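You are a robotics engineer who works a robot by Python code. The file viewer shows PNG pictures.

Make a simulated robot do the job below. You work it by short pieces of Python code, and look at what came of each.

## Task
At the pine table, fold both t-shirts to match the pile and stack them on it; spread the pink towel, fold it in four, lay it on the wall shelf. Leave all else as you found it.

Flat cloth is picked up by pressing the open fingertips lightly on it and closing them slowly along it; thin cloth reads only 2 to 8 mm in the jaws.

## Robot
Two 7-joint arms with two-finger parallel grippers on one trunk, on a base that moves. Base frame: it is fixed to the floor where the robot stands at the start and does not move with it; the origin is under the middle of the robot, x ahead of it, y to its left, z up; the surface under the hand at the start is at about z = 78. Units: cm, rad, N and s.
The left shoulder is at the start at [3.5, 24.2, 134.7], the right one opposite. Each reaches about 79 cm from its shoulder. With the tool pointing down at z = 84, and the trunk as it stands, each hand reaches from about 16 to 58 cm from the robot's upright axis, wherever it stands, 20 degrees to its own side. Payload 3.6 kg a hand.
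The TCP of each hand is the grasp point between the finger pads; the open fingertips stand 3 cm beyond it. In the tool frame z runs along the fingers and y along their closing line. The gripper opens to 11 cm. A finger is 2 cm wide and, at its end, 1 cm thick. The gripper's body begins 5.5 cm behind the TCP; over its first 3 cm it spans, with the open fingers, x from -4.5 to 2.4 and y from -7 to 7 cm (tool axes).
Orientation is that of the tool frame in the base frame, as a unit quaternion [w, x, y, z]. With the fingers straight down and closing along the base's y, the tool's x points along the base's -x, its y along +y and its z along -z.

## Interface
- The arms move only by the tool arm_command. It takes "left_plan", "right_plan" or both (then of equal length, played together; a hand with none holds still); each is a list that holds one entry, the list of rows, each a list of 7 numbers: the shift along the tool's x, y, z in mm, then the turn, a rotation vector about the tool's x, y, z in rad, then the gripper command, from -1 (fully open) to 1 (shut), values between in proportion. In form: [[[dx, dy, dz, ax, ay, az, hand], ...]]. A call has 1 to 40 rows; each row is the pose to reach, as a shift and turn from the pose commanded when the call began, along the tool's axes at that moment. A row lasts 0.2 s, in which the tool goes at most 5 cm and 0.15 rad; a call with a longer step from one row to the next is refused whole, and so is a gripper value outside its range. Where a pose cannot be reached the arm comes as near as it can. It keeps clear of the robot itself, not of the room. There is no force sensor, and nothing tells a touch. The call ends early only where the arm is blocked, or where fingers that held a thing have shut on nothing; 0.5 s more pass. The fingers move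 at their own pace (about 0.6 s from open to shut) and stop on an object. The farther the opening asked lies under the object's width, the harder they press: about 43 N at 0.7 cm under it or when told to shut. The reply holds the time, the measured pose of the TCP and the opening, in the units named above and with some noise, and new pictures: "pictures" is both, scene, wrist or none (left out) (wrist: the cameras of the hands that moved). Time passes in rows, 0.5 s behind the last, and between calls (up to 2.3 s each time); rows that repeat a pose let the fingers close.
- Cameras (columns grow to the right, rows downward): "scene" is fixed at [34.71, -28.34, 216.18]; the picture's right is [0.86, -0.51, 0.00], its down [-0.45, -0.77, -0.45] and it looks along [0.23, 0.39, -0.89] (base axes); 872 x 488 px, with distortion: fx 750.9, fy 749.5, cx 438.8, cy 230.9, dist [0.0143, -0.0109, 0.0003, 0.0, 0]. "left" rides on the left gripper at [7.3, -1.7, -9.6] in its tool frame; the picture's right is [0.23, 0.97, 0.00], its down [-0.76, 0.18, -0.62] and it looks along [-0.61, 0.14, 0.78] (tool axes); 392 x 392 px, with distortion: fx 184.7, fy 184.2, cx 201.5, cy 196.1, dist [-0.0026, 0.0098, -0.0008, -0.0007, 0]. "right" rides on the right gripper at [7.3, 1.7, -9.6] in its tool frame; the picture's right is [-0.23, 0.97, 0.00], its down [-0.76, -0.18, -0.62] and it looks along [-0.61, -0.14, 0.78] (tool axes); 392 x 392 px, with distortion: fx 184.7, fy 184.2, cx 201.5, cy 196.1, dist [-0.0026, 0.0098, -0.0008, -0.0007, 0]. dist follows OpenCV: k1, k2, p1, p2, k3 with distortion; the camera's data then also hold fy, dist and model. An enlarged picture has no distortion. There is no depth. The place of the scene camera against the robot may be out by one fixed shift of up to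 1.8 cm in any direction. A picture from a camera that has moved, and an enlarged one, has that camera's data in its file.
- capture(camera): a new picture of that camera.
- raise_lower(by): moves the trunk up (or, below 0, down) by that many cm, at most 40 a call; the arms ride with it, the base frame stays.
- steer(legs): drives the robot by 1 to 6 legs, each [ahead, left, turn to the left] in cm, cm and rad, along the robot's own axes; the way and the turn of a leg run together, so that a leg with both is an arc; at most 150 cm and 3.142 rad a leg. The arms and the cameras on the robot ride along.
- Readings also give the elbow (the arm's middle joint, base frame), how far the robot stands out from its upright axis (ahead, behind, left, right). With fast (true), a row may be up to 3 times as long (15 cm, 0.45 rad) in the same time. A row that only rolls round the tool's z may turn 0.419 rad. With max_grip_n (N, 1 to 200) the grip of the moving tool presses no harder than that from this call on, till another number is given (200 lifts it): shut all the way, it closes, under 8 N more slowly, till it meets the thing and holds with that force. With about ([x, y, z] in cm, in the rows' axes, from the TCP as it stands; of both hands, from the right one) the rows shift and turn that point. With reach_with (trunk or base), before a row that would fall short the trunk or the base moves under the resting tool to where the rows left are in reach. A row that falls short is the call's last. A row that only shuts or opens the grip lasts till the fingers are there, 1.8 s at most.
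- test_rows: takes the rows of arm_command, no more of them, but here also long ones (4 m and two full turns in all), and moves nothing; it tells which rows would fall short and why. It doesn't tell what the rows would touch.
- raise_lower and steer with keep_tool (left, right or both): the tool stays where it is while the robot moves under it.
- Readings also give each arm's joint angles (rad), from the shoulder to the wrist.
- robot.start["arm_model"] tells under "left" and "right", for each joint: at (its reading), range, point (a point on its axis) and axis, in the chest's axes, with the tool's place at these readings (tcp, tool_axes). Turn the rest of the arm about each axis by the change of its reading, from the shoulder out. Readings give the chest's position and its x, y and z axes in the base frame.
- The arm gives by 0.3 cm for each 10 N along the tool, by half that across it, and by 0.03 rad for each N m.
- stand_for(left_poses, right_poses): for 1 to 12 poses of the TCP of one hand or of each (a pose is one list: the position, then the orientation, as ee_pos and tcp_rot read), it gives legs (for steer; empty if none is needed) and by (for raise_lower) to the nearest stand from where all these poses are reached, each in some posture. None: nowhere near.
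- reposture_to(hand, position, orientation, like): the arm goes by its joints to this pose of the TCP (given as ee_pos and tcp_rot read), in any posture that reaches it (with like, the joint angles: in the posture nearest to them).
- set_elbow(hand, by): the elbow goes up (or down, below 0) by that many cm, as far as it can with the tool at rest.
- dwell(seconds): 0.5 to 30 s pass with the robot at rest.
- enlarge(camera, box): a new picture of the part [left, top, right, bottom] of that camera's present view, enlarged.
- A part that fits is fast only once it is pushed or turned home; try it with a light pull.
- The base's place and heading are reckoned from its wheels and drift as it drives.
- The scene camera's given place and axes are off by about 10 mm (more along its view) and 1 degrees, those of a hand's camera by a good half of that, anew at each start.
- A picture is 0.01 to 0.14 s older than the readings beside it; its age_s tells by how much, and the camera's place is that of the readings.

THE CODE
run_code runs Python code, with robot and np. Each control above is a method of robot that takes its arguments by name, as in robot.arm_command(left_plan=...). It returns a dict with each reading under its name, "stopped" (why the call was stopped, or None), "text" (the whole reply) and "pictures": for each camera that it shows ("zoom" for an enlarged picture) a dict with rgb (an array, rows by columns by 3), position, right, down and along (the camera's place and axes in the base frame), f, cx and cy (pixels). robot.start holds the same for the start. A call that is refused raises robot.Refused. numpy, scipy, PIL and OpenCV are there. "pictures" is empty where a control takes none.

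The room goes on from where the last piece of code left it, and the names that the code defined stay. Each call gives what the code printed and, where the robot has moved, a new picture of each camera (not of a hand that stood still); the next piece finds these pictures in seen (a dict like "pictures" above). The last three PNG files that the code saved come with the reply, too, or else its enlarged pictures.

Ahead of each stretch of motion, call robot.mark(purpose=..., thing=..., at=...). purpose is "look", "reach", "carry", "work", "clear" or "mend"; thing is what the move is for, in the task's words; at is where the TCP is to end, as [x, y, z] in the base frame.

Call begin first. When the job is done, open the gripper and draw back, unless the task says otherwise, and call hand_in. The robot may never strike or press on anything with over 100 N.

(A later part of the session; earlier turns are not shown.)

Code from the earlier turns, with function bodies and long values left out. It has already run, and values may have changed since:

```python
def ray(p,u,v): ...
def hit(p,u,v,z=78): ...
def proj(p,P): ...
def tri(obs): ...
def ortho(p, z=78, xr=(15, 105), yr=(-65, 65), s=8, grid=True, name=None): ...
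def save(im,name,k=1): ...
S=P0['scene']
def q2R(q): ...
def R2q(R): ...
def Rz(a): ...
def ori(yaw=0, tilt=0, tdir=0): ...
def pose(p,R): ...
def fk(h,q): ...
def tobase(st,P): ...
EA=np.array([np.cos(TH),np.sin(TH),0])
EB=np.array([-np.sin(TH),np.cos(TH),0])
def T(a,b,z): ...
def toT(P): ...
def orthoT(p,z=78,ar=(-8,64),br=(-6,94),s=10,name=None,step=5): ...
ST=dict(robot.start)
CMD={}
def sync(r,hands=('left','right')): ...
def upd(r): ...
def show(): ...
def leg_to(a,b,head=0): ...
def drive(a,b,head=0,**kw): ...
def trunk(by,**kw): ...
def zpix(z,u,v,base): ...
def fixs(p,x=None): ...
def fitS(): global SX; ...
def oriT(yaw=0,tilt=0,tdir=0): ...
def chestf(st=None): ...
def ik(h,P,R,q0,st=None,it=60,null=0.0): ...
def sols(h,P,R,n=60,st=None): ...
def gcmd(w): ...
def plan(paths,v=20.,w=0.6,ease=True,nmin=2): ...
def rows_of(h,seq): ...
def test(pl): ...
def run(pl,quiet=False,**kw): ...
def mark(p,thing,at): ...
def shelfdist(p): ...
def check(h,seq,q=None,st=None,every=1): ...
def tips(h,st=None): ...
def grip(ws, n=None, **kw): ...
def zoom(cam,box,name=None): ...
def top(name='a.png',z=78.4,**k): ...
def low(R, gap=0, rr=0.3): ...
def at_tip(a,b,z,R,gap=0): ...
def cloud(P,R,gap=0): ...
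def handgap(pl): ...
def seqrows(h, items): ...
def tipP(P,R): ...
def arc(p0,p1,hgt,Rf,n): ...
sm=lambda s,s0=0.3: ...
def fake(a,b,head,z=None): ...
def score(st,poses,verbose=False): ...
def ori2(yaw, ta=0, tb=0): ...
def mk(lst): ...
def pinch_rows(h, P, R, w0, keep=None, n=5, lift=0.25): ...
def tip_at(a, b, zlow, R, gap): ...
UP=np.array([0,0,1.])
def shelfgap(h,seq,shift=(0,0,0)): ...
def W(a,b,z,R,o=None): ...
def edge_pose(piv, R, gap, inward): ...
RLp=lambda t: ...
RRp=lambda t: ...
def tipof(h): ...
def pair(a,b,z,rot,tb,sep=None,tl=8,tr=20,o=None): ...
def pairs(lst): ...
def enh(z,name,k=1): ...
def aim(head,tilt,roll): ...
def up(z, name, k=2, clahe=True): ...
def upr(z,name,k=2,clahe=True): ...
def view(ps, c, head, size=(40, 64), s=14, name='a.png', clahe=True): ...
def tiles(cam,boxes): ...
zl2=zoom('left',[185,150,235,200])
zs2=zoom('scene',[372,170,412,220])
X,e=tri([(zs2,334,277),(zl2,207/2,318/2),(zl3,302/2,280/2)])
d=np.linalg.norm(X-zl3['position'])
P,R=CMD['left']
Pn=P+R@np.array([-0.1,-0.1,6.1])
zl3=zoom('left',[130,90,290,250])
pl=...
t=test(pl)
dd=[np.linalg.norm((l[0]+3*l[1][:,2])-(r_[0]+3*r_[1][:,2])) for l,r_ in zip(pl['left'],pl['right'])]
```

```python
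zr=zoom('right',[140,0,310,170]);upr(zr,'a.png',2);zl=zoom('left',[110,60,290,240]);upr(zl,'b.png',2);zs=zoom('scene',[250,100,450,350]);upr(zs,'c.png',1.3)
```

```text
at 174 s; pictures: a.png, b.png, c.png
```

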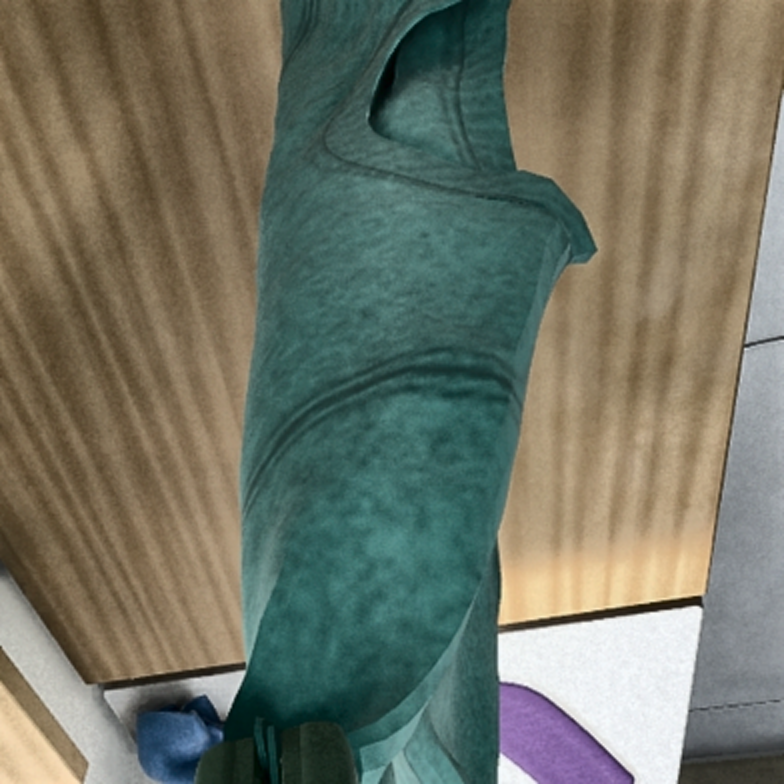

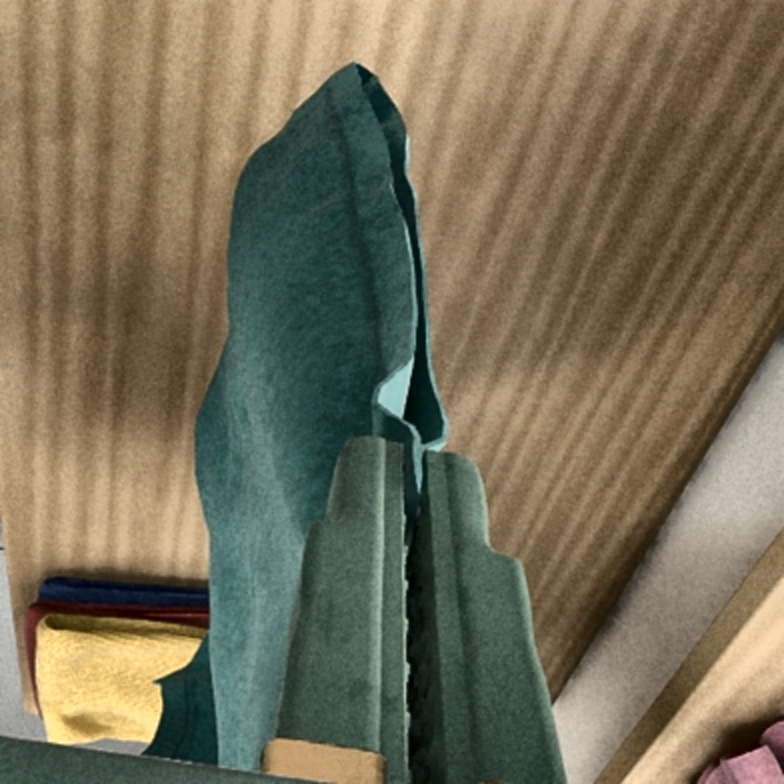

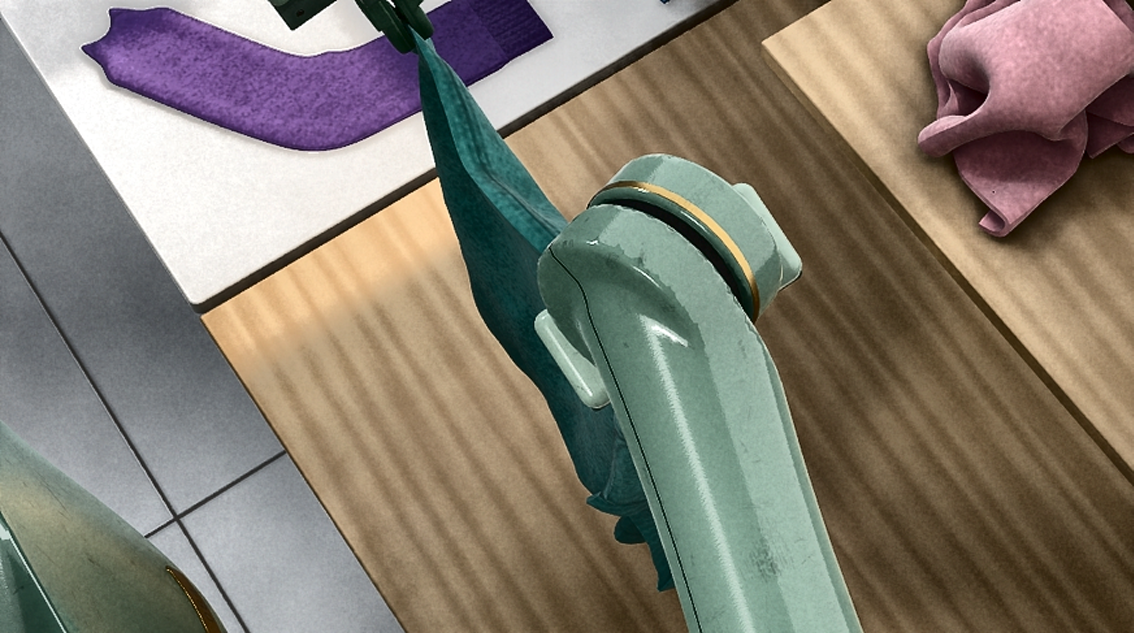

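```python
print('floor seen',[toT(hit(fixs(S),u,v,0))[:2] for u,v in((0,487),(0,300),(0,200),(120,487))])
mark('work','teal t-shirt',T(46,45.5,84))
drive(-46,56,0.2);show()
if ST['stopped'] is None:
    trunk(-24);show()
```

```text
floor seen [array([-80.95,  93.98]), array([-60.45, 146.08]), array([-47.33, 179.32]), array([-54.82,  74.92])]
left T [ -3.58  74.24 125.58] gap 0.24 q [ 1.83  0.83 -1.53  2.02  2.25 -1.87  0.23] elbT [-19.72 101.45 140.21]
right T [ -3.78  44.52 133.87] gap 0.29 q [ 1.8   0.73 -1.26  1.94  2.36 -1.85  0.33] elbT [-17.87  13.18 140.71]
base T [-45.74  56.34] head 0.1 chest [-44.32  56.27 135.24] bow 2.3 t 176.0 stopped None
left T [ -3.51  74.18 101.62] gap 0.24 q [ 2.07  0.91 -1.52  2.26  2.32 -1.87  0.4 ] elbT [-15.13 103.27 116.8 ]
right T [ -3.73  44.44 109.95] gap 0.29 q [ 2.1   0.82 -1.31  2.17  2.42 -1.77  0.45] elbT [-13.61  11.19 118.59]
base T [-45.7   56.34] head 0.1 chest [-37.68  56.21 111.19] bow 12.9 t 179.6 stopped None
at 180 s; pictures: scene, right, left
```

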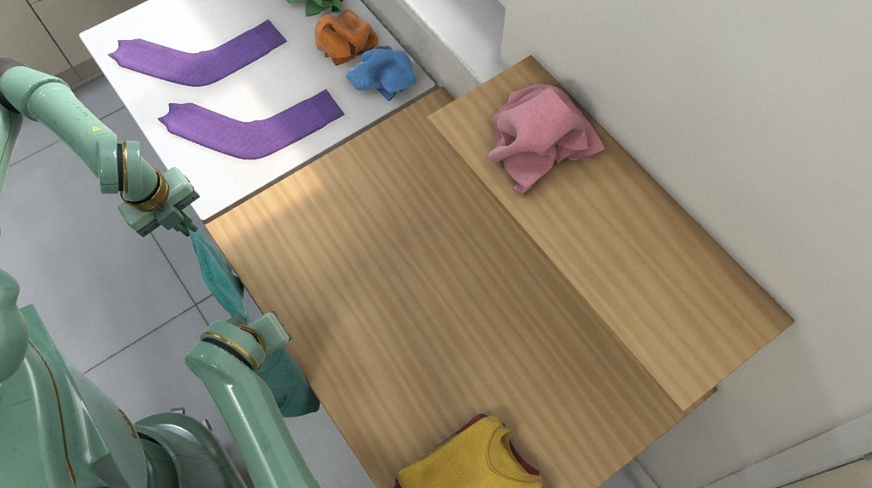

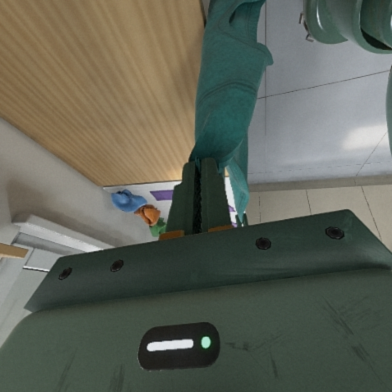

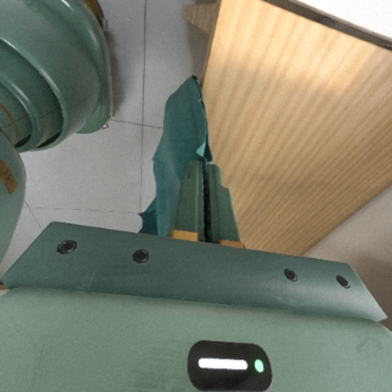

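```python
print(toT(tipof('left')),toT(tipof('right')))
pl=plan({'right':[W(9,45.5,91,ori2(90,18,15))],'left':[W(3,74,85,ori2(-90,12,-3))]},v=14)
t=test(pl);print(t,shelfgap('right',pl['right'][-1:],(24,0,0)))
if t.startswith('every') and shelfgap('right',pl['right'][-1:],(24,0,0))>3 and run(pl):
    drive(-22,56.3,0.1);show()
top();
```

```text
[-2.99 73.93 98.67] [ -3.11  45.44 107.19]
every row is in reach 4.7
right cmd [ 8.07 44.76 93.76] err [ 0.02  0.1  -0.18] gap 0.29 q [ 1.67  0.7  -1.41  1.94  1.77 -1.59  0.19]
left cmd [ 2.38 74.15 87.93] err [ 0.11 -0.07 -0.05] gap 0.24 q [ 1.69  0.84 -1.59  2.1   1.78 -1.69  0.23]
left T [26.13 74.16 87.87] gap 0.24 q [ 1.69  0.84 -1.59  2.1   1.78 -1.69  0.23] elbT [ 10.73 101.76 108.18]
right T [31.7  44.92 93.6 ] gap 0.29 q [ 1.67  0.7  -1.41  1.94  1.77 -1.59  0.19] elbT [ 13.48  14.12 108.1 ]
base T [-21.95  56.22] head -0.2 chest [-13.98  56.29 111.19] bow 12.9 t 187.7 stopped None
at 188 s; pictures: scene, right, left, a.png
```

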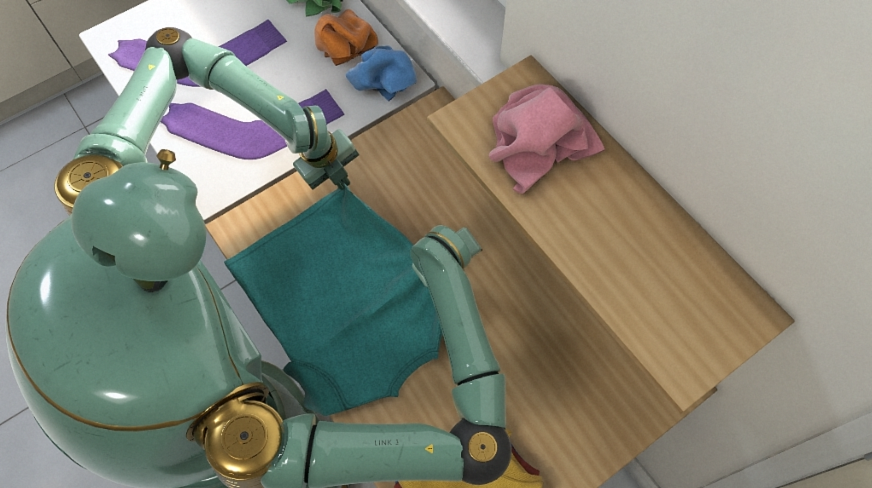

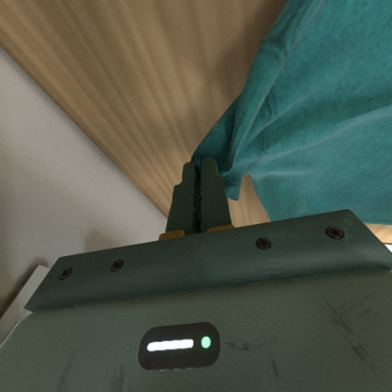

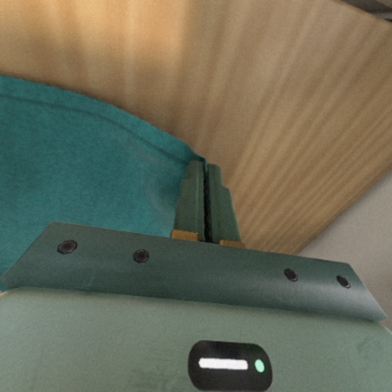

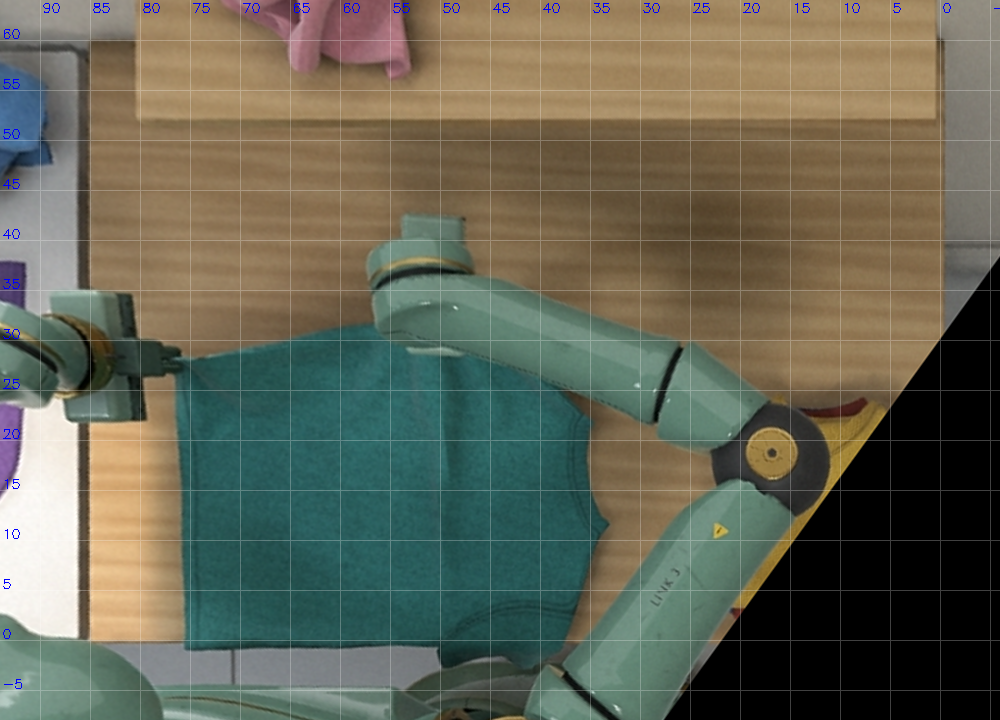

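```python
pl=plan({'right':[W(40,45.5,85.5,ori2(90,28,12)),W(47,45.5,81,ori2(90,28,10))],'left':[W(33,74,82.3,ori2(-90,10,-3)),W(39.5,74,80,ori2(-90,8,-3))]},v=11)
t=test(pl);print(t,shelfgap('right',pl['right']))
if t.startswith('every') and shelfgap('right',pl['right'])>3: run(pl)
top();zr=zoom('right',[130,0,392,262]);upr(zr,'b.png',2);zl=zoom('left',[0,40,260,300]);upr(zl,'c.png',2)
```

```text
every row is in reach 2.9
at 188 s; pictures: scene, a.png, b.png, c.png
```

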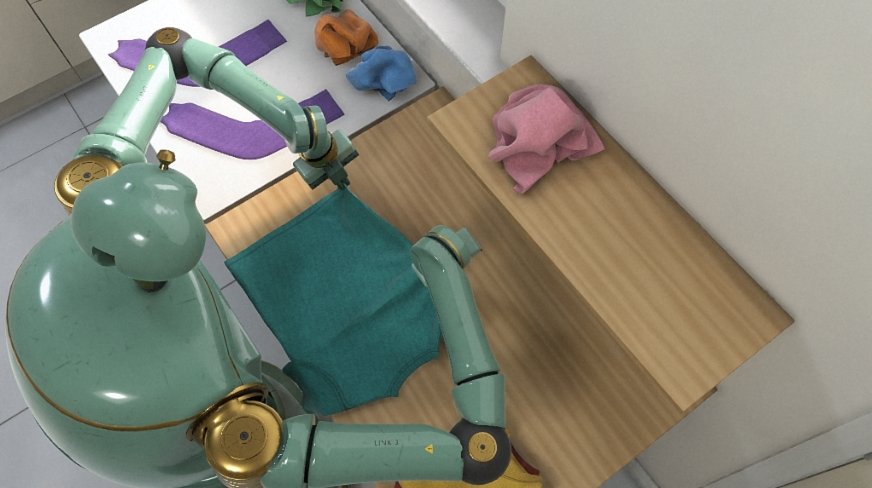

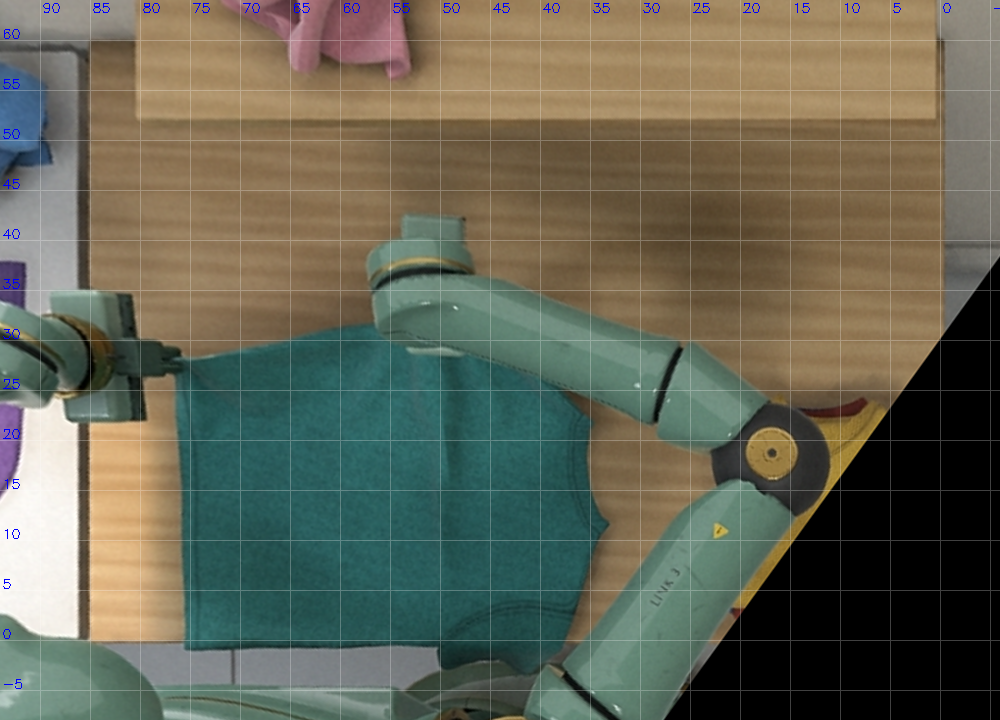

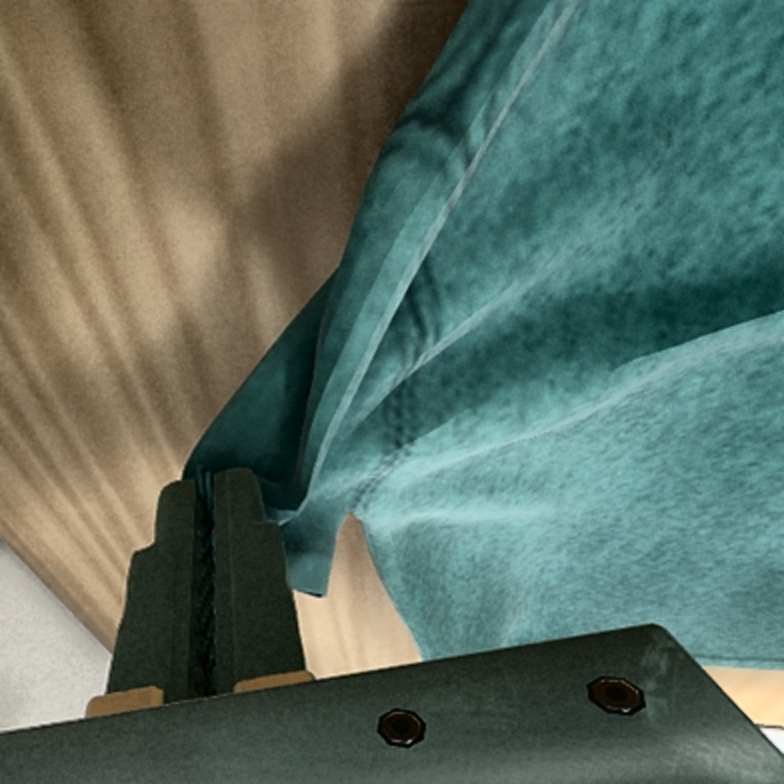

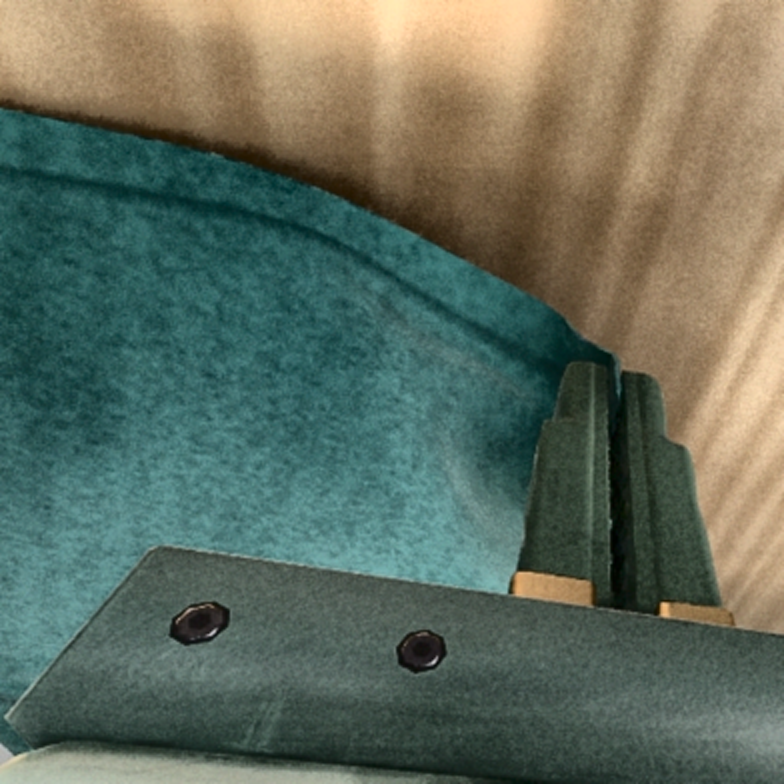

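```python
pl=plan({'right':[W(36,45.5,87,ori2(90,30,13)),W(41,45.5,83.5,ori2(90,32,12)),W(47,45.5,81,ori2(90,30,10))],'left':[W(29.3,74,83,ori2(-90,10,-3)),W(33.7,74,81.5,ori2(-90,10,-3)),W(39.5,74,80,ori2(-90,8,-3))]},v=11)
t=test(pl);print(t,shelfgap('right',pl['right']))
if t.startswith('every') and shelfgap('right',pl['right'])>3: run(pl)
top();zr=zoom('right',[130,0,392,262]);upr(zr,'b.png',2);zl=zoom('left',[0,40,260,300]);upr(zl,'c.png',2)
```

```text
every row is in reach 4.0
right cmd [45.5  45.05 83.56] err [-0.04 -0.05 -0.08] gap 0.29 q [ 1.48  0.45 -1.43  1.37  1.3  -1.27 -0.17]
left cmd [39.08 74.16 82.97] err [ 0.03 -0.03 -0.02] gap 0.24 q [ 1.58  0.56 -1.52  1.41  1.81 -1.6  -0.24]
at 191 s; pictures: scene, right, left, a.png, b.png, c.png
```

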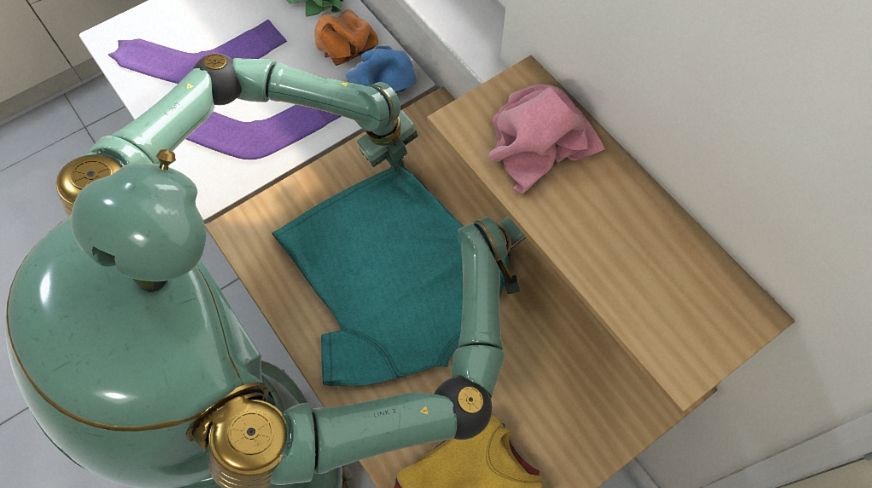

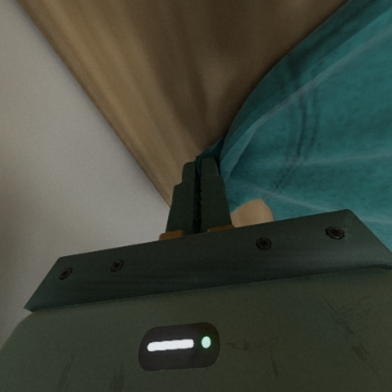

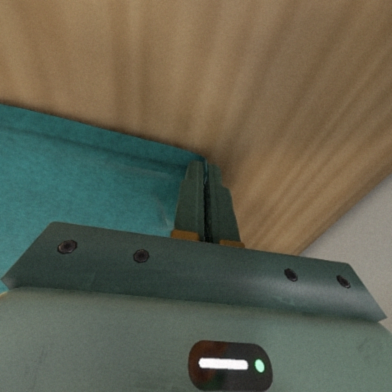

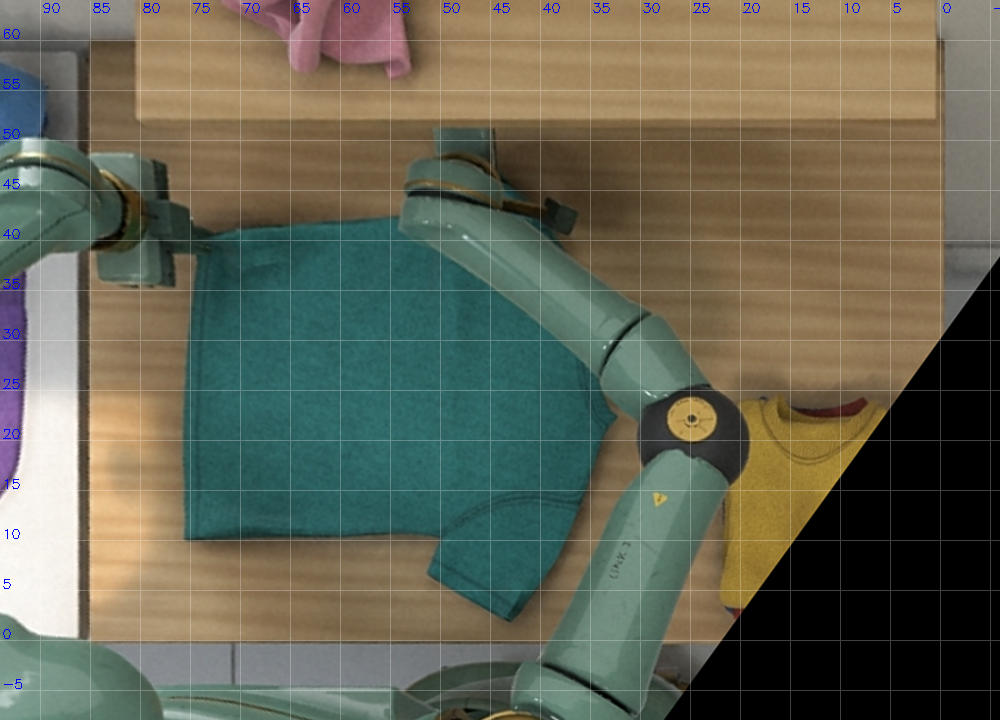

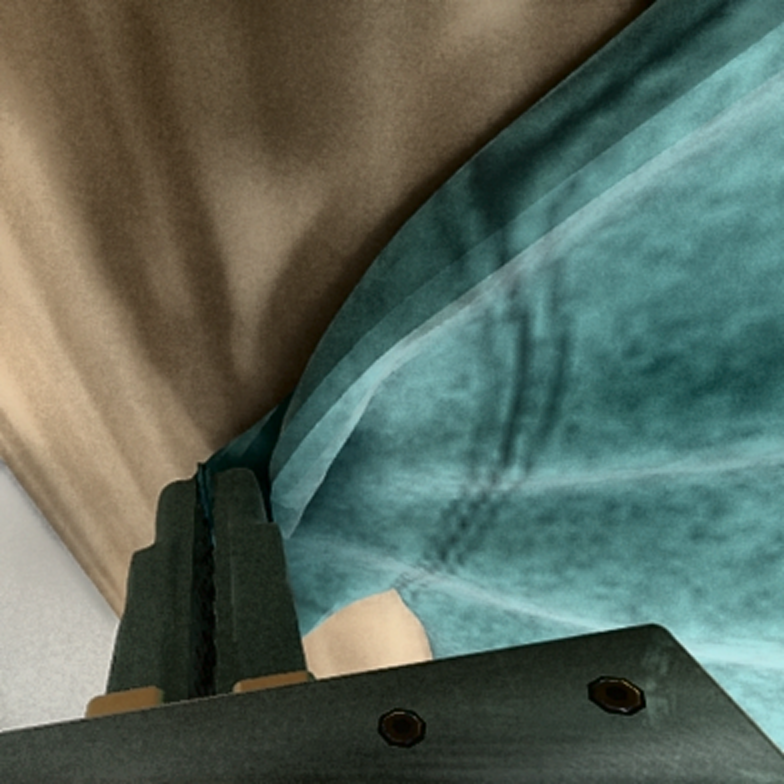

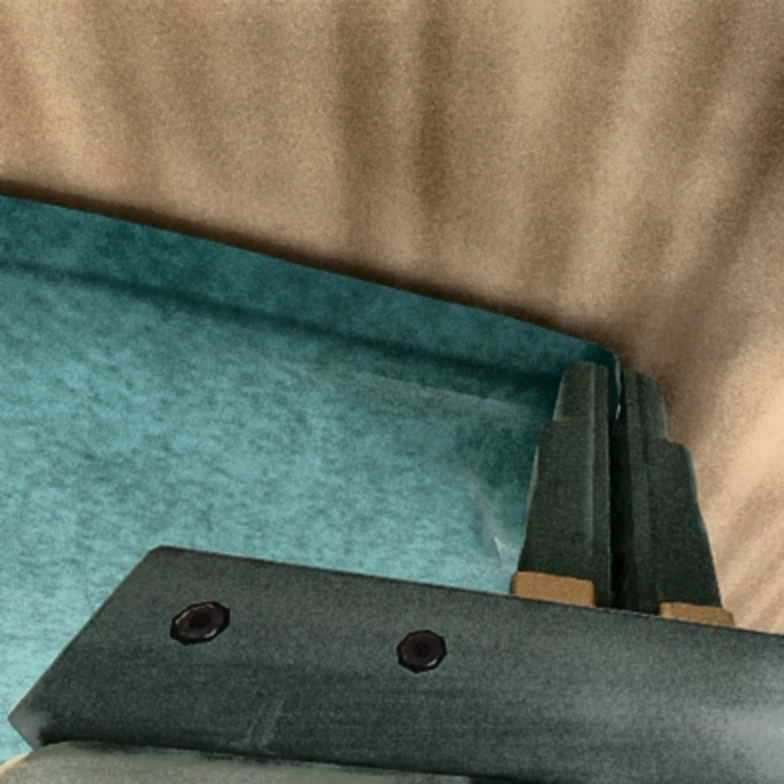

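```python
print('armpit',toT(hit(zr,395/2,592/2,78.6)),'top edge',[toT(hit(zr,u/2,v/2,78.6)) for u,v in((650,5),(480,160),(285,405))])
mark('work','teal t-shirt',T(23,45.2,82.5))
pl=plan({'right':arc(T(47,45.5,81),T(24.6,45.3,80.2),6,lambda s:ori2(90,30+8*s,10-6*s),8),'left':arc(T(39.5,74,80),T(31.9,74,79.7),2.3,lambda s:ori2(-90,8+30*sm(s,0.15),-3),8)},v=10)
t=test(pl);print(t,shelfgap('right',pl['right']))
if t.startswith('every') and shelfgap('right',pl['right'])>3: run(pl)
top();zr=zoom('right',[30,20,290,280]);upr(zr,'b.png',2);zl=zoom('left',[120,80,320,280]);upr(zl,'c.png',2)
```

```text
armpit [43.39 50.9  78.6 ] top edge [array([39.3 , 38.45, 78.6 ]), array([41.19, 39.69, 78.6 ]), array([45.58, 44.04, 78.6 ])]
every row is in reach 2.7
at 191 s; pictures: scene, a.png, b.png, c.png
```

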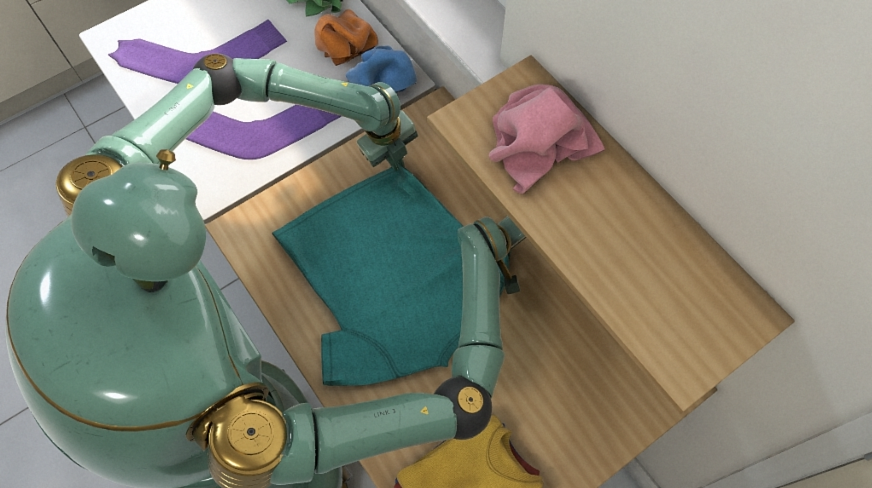

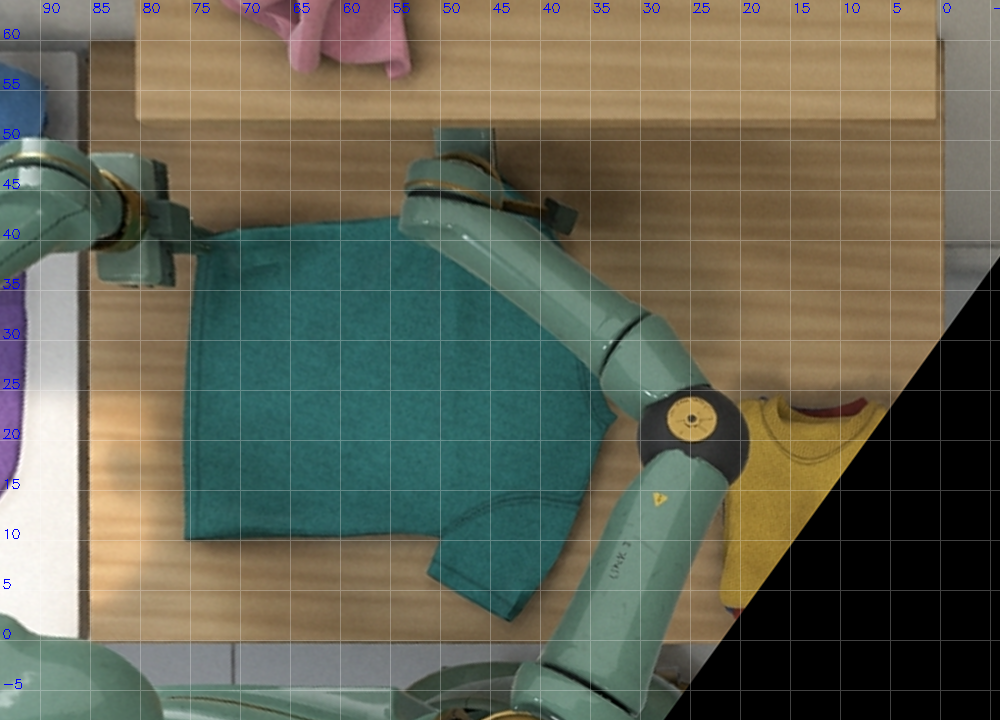

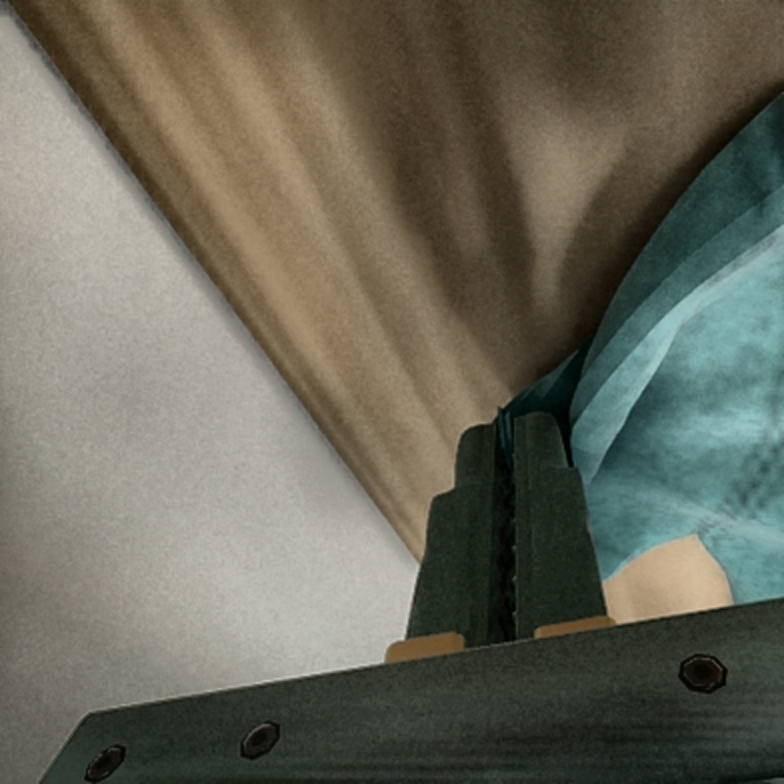

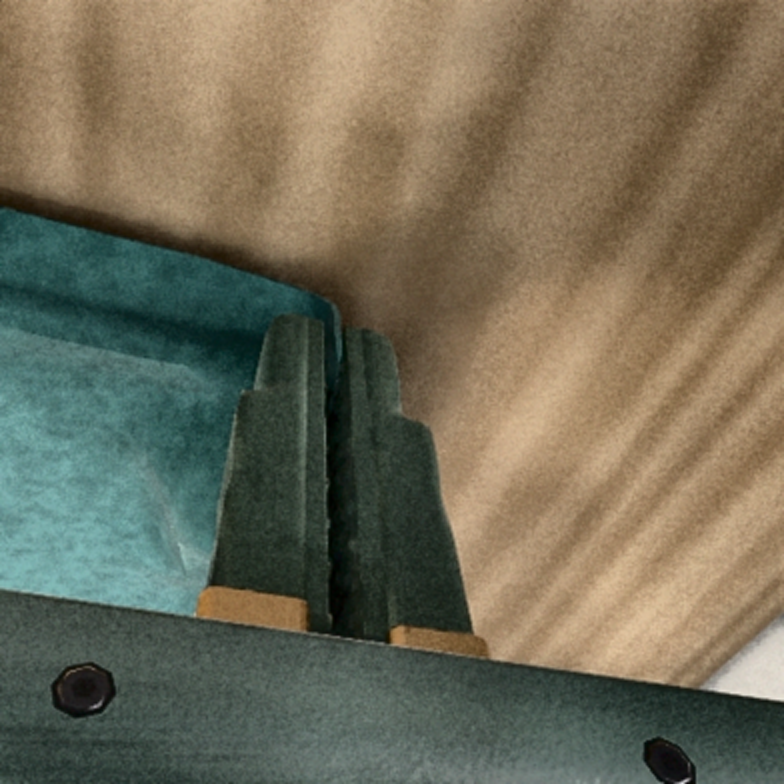

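```python
pl=plan({'right':arc(T(47,45.5,81),T(24.6,44.4,80.2),5.5,lambda s:ori2(90,30+11*min(1,s*3),10-6*s),8),'left':arc(T(39.5,74,80),T(31.9,74,79.7),2.3,lambda s:ori2(-90,8+30*sm(s,0.15),-3),8)},v=10)
t=test(pl);print(t,shelfgap('right',pl['right']))
if t.startswith('every') and shelfgap('right',pl['right'])>3:
    run(pl)
    top();zr=zoom('right',[30,20,290,280]);upr(zr,'b.png',2);zl=zoom('left',[120,80,320,280]);upr(zl,'c.png',2)
```

```text
every row is in reach 3.7
right cmd [22.63 44.24 82.46] err [-0.06  0.01  0.05] gap 0.29 q [ 1.32  0.69 -1.66  2.36  0.94 -1.93  0.76]
left cmd [30.05 74.12 82.06] err [-0.06 -0.    0.02] gap 0.24 q [ 1.4   0.85 -1.6   2.15  0.95 -1.53  0.38]
at 194 s; pictures: scene, right, left, a.png, b.png, c.png
```

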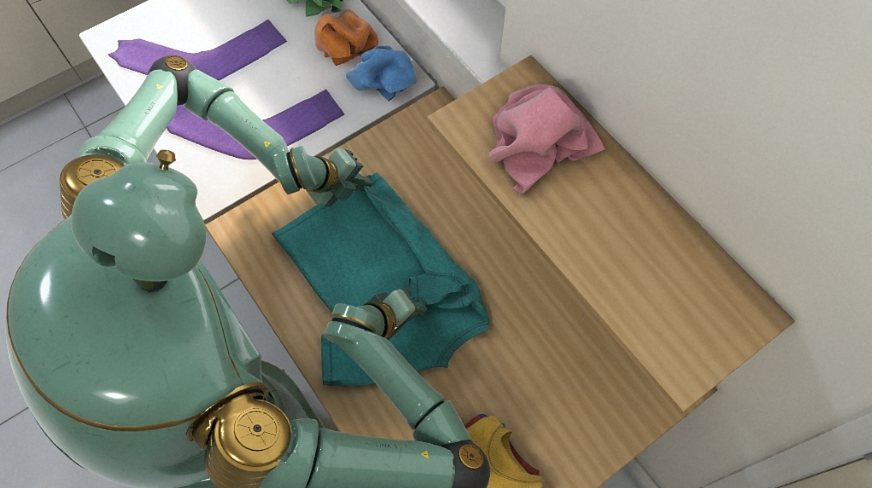

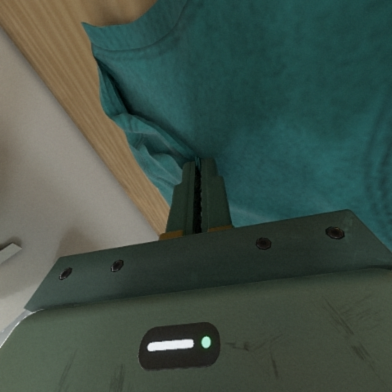

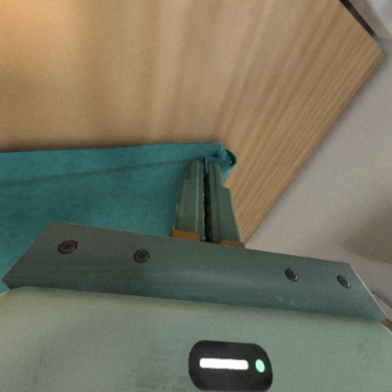

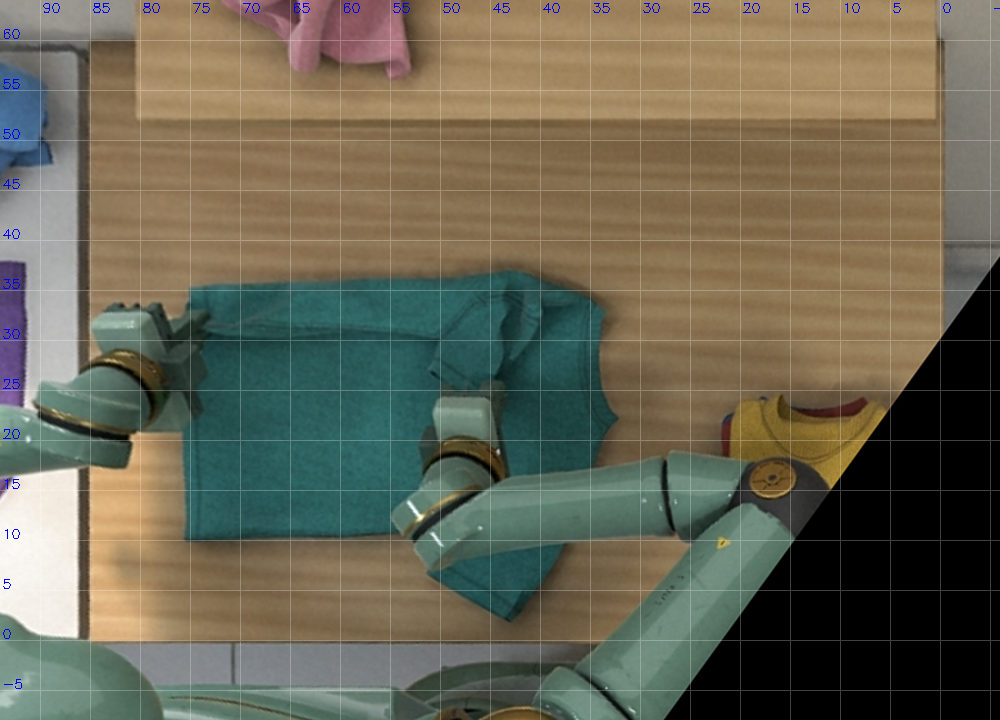

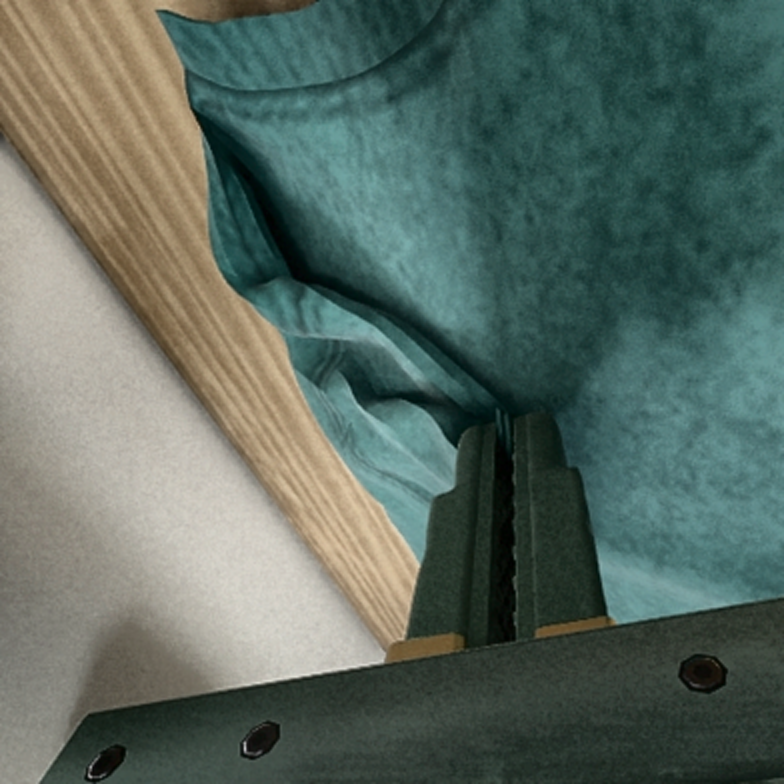

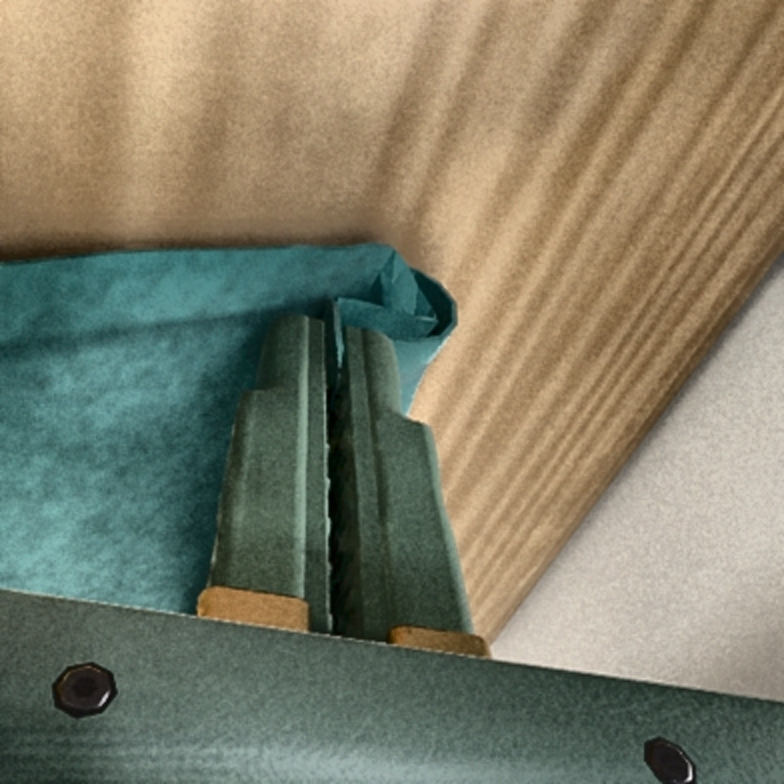

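```python
pl=plan({'right':[W(23.3,43.5,81.2,ori2(90,41,4)),W(21.8,43,80.2,ori2(90,41,4))],'left':[W(31.6,74,79.8,ori2(-90,38,-3)),W(31.3,74,79.7,ori2(-90,38,-3))]},v=4)
t=test(pl);print(t)
if t.startswith('every'): run(pl)
top(br=(25,85),ar=(0,45),s=16);zs=zoom('scene',[390,255,510,375]);upr(zs,'b.png',1.3)
```

```text
every row is in reach
right cmd [19.83 42.84 82.46] err [-0.03 -0.06  0.05] gap 0.29 q [ 1.28  0.75 -1.68  2.46  0.92 -1.99  0.81]
left cmd [29.45 74.12 82.06] err [ 0.01 -0.01 -0.04] gap 0.24 q [ 1.41  0.85 -1.63  2.17  0.94 -1.53  0.4 ]
at 196 s; pictures: scene, right, left, a.png, b.png
```

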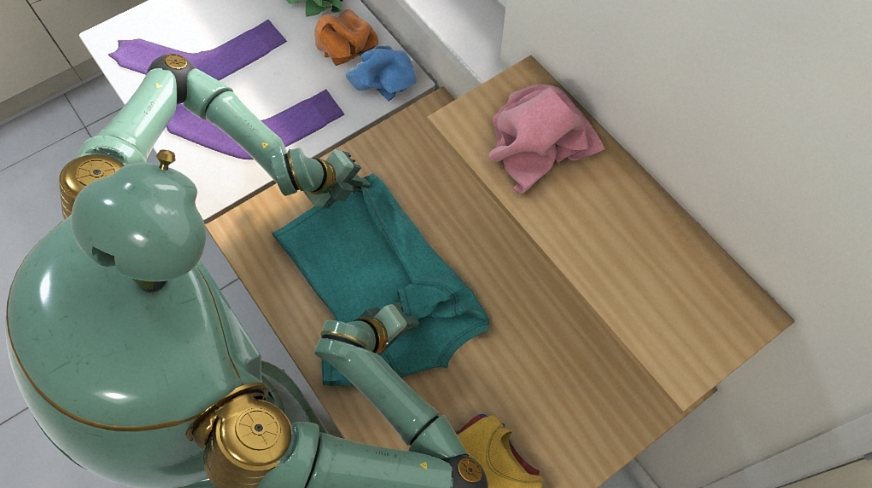

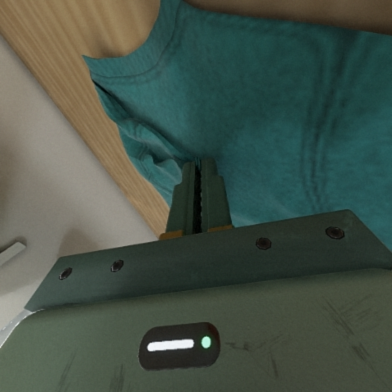

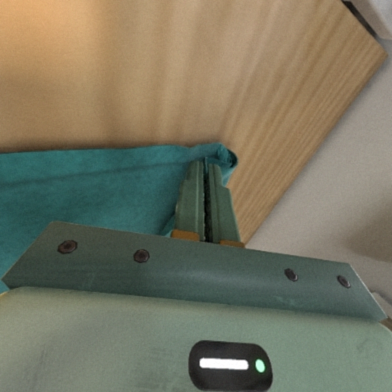

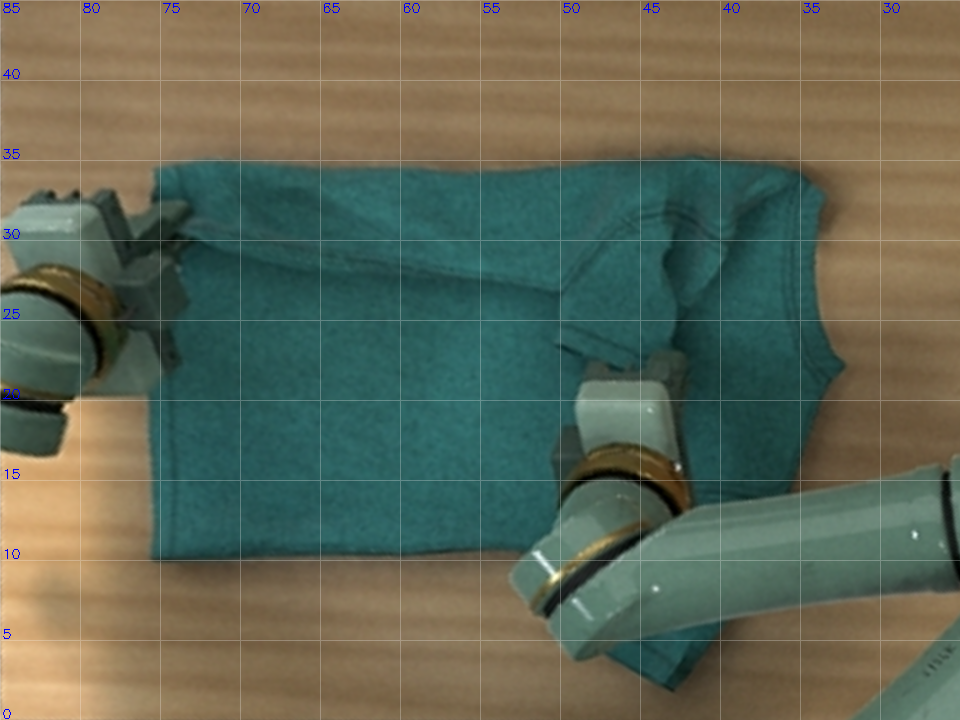

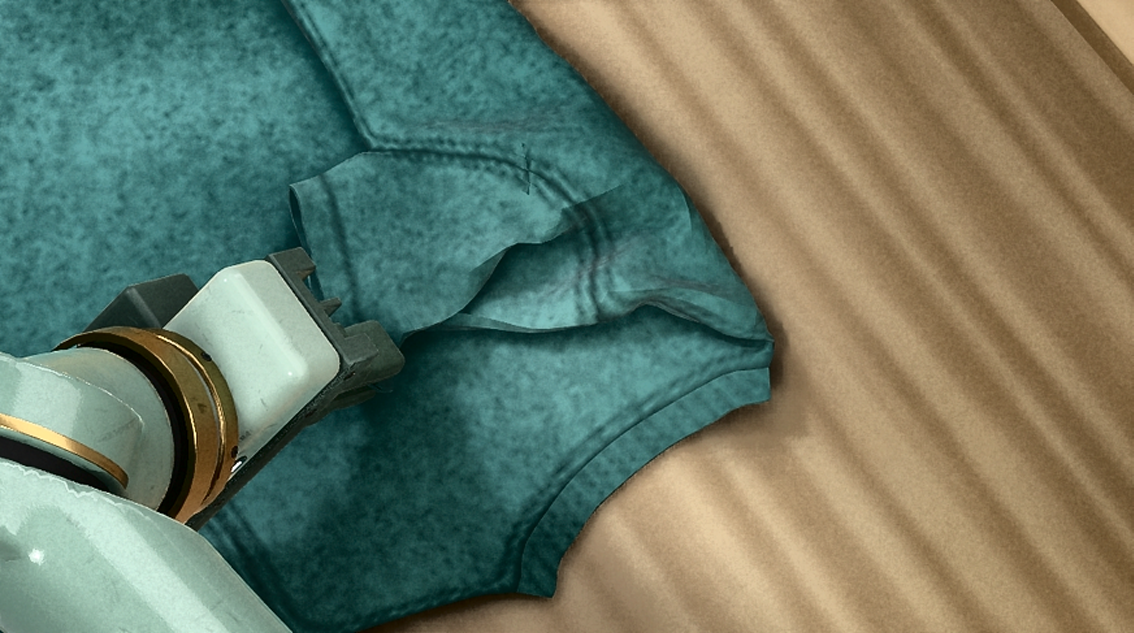

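```python
mark('clear','teal t-shirt',T(17,43,86))
pl=plan({'right':[W(20.0,43,80.5,ori2(90,30,3),2.2),W(18,43,81,ori2(90,22,2),2.6),W(15,43.3,84,ori2(85,12,0),3.2)],'left':[W(29.6,74,80.1,ori2(-90,28,-3),2.2),W(27.6,74,80.4,ori2(-90,20,-2),2.6),W(24,74,83.5,ori2(-90,10,0),3.2)]},v=[4,6,12],w=0.6)
t=test(pl);print(t)
if t.startswith('every') and run(pl):
    mark('reach','teal t-shirt',T(4.3,44.2,81.3))
    NRM=0.87*EA-0.49*EB
    RRc=aim(-29,4,90);RLc=ori2(-90,4,0)
    pivR=T(5.8,43.4,78.1);pivL=T(13.2,74.2,78.3)
    pl=plan({'right':[(edge_pose(pivR+2*UP,RRc,3.3,NRM),RRc,3.3)],'left':[(edge_pose(pivL+2*UP,RLc,3.3,EA),RLc,3.3)]},v=16)
    t=test(pl);print(t)
    if t.startswith('every'): run(pl)
top(br=(25,85),ar=(0,45),s=16)
orthoT(zoom('left',[90,60,300,270]),z=78.5,ar=(4,26),br=(62,84),s=25,step=2,name='b.png');orthoT(zoom('right',[90,60,310,280]),z=78.3,ar=(-4,18),br=(34,56),s=25,step=2,name='c.png');
```

```text
every row is in reach
right cmd [14.38 43.3  86.93] err [-0.07 -0.07  0.02] gap 3.24 q [ 1.58  0.69 -1.58  2.47  1.82 -2.02  0.95]
left cmd [23.48 74.   86.45] err [ 0.04 -0.01  0.02] gap 3.14 q [ 1.67  0.82 -1.62  2.17  1.79 -1.76  0.34]
right hand would fall short: row 3, 4, 5, 6 (row 3: joint 4 at its end (1 is at the shoulder); short by 1.9 cm and 0.07 rad; the last pose is in reach with the trunk moved by 5.0 cm; with reach_with the robot looks for a place from which the rows are in reach)
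at 198 s; pictures: scene, right, left, a.png, b.png, c.png
```

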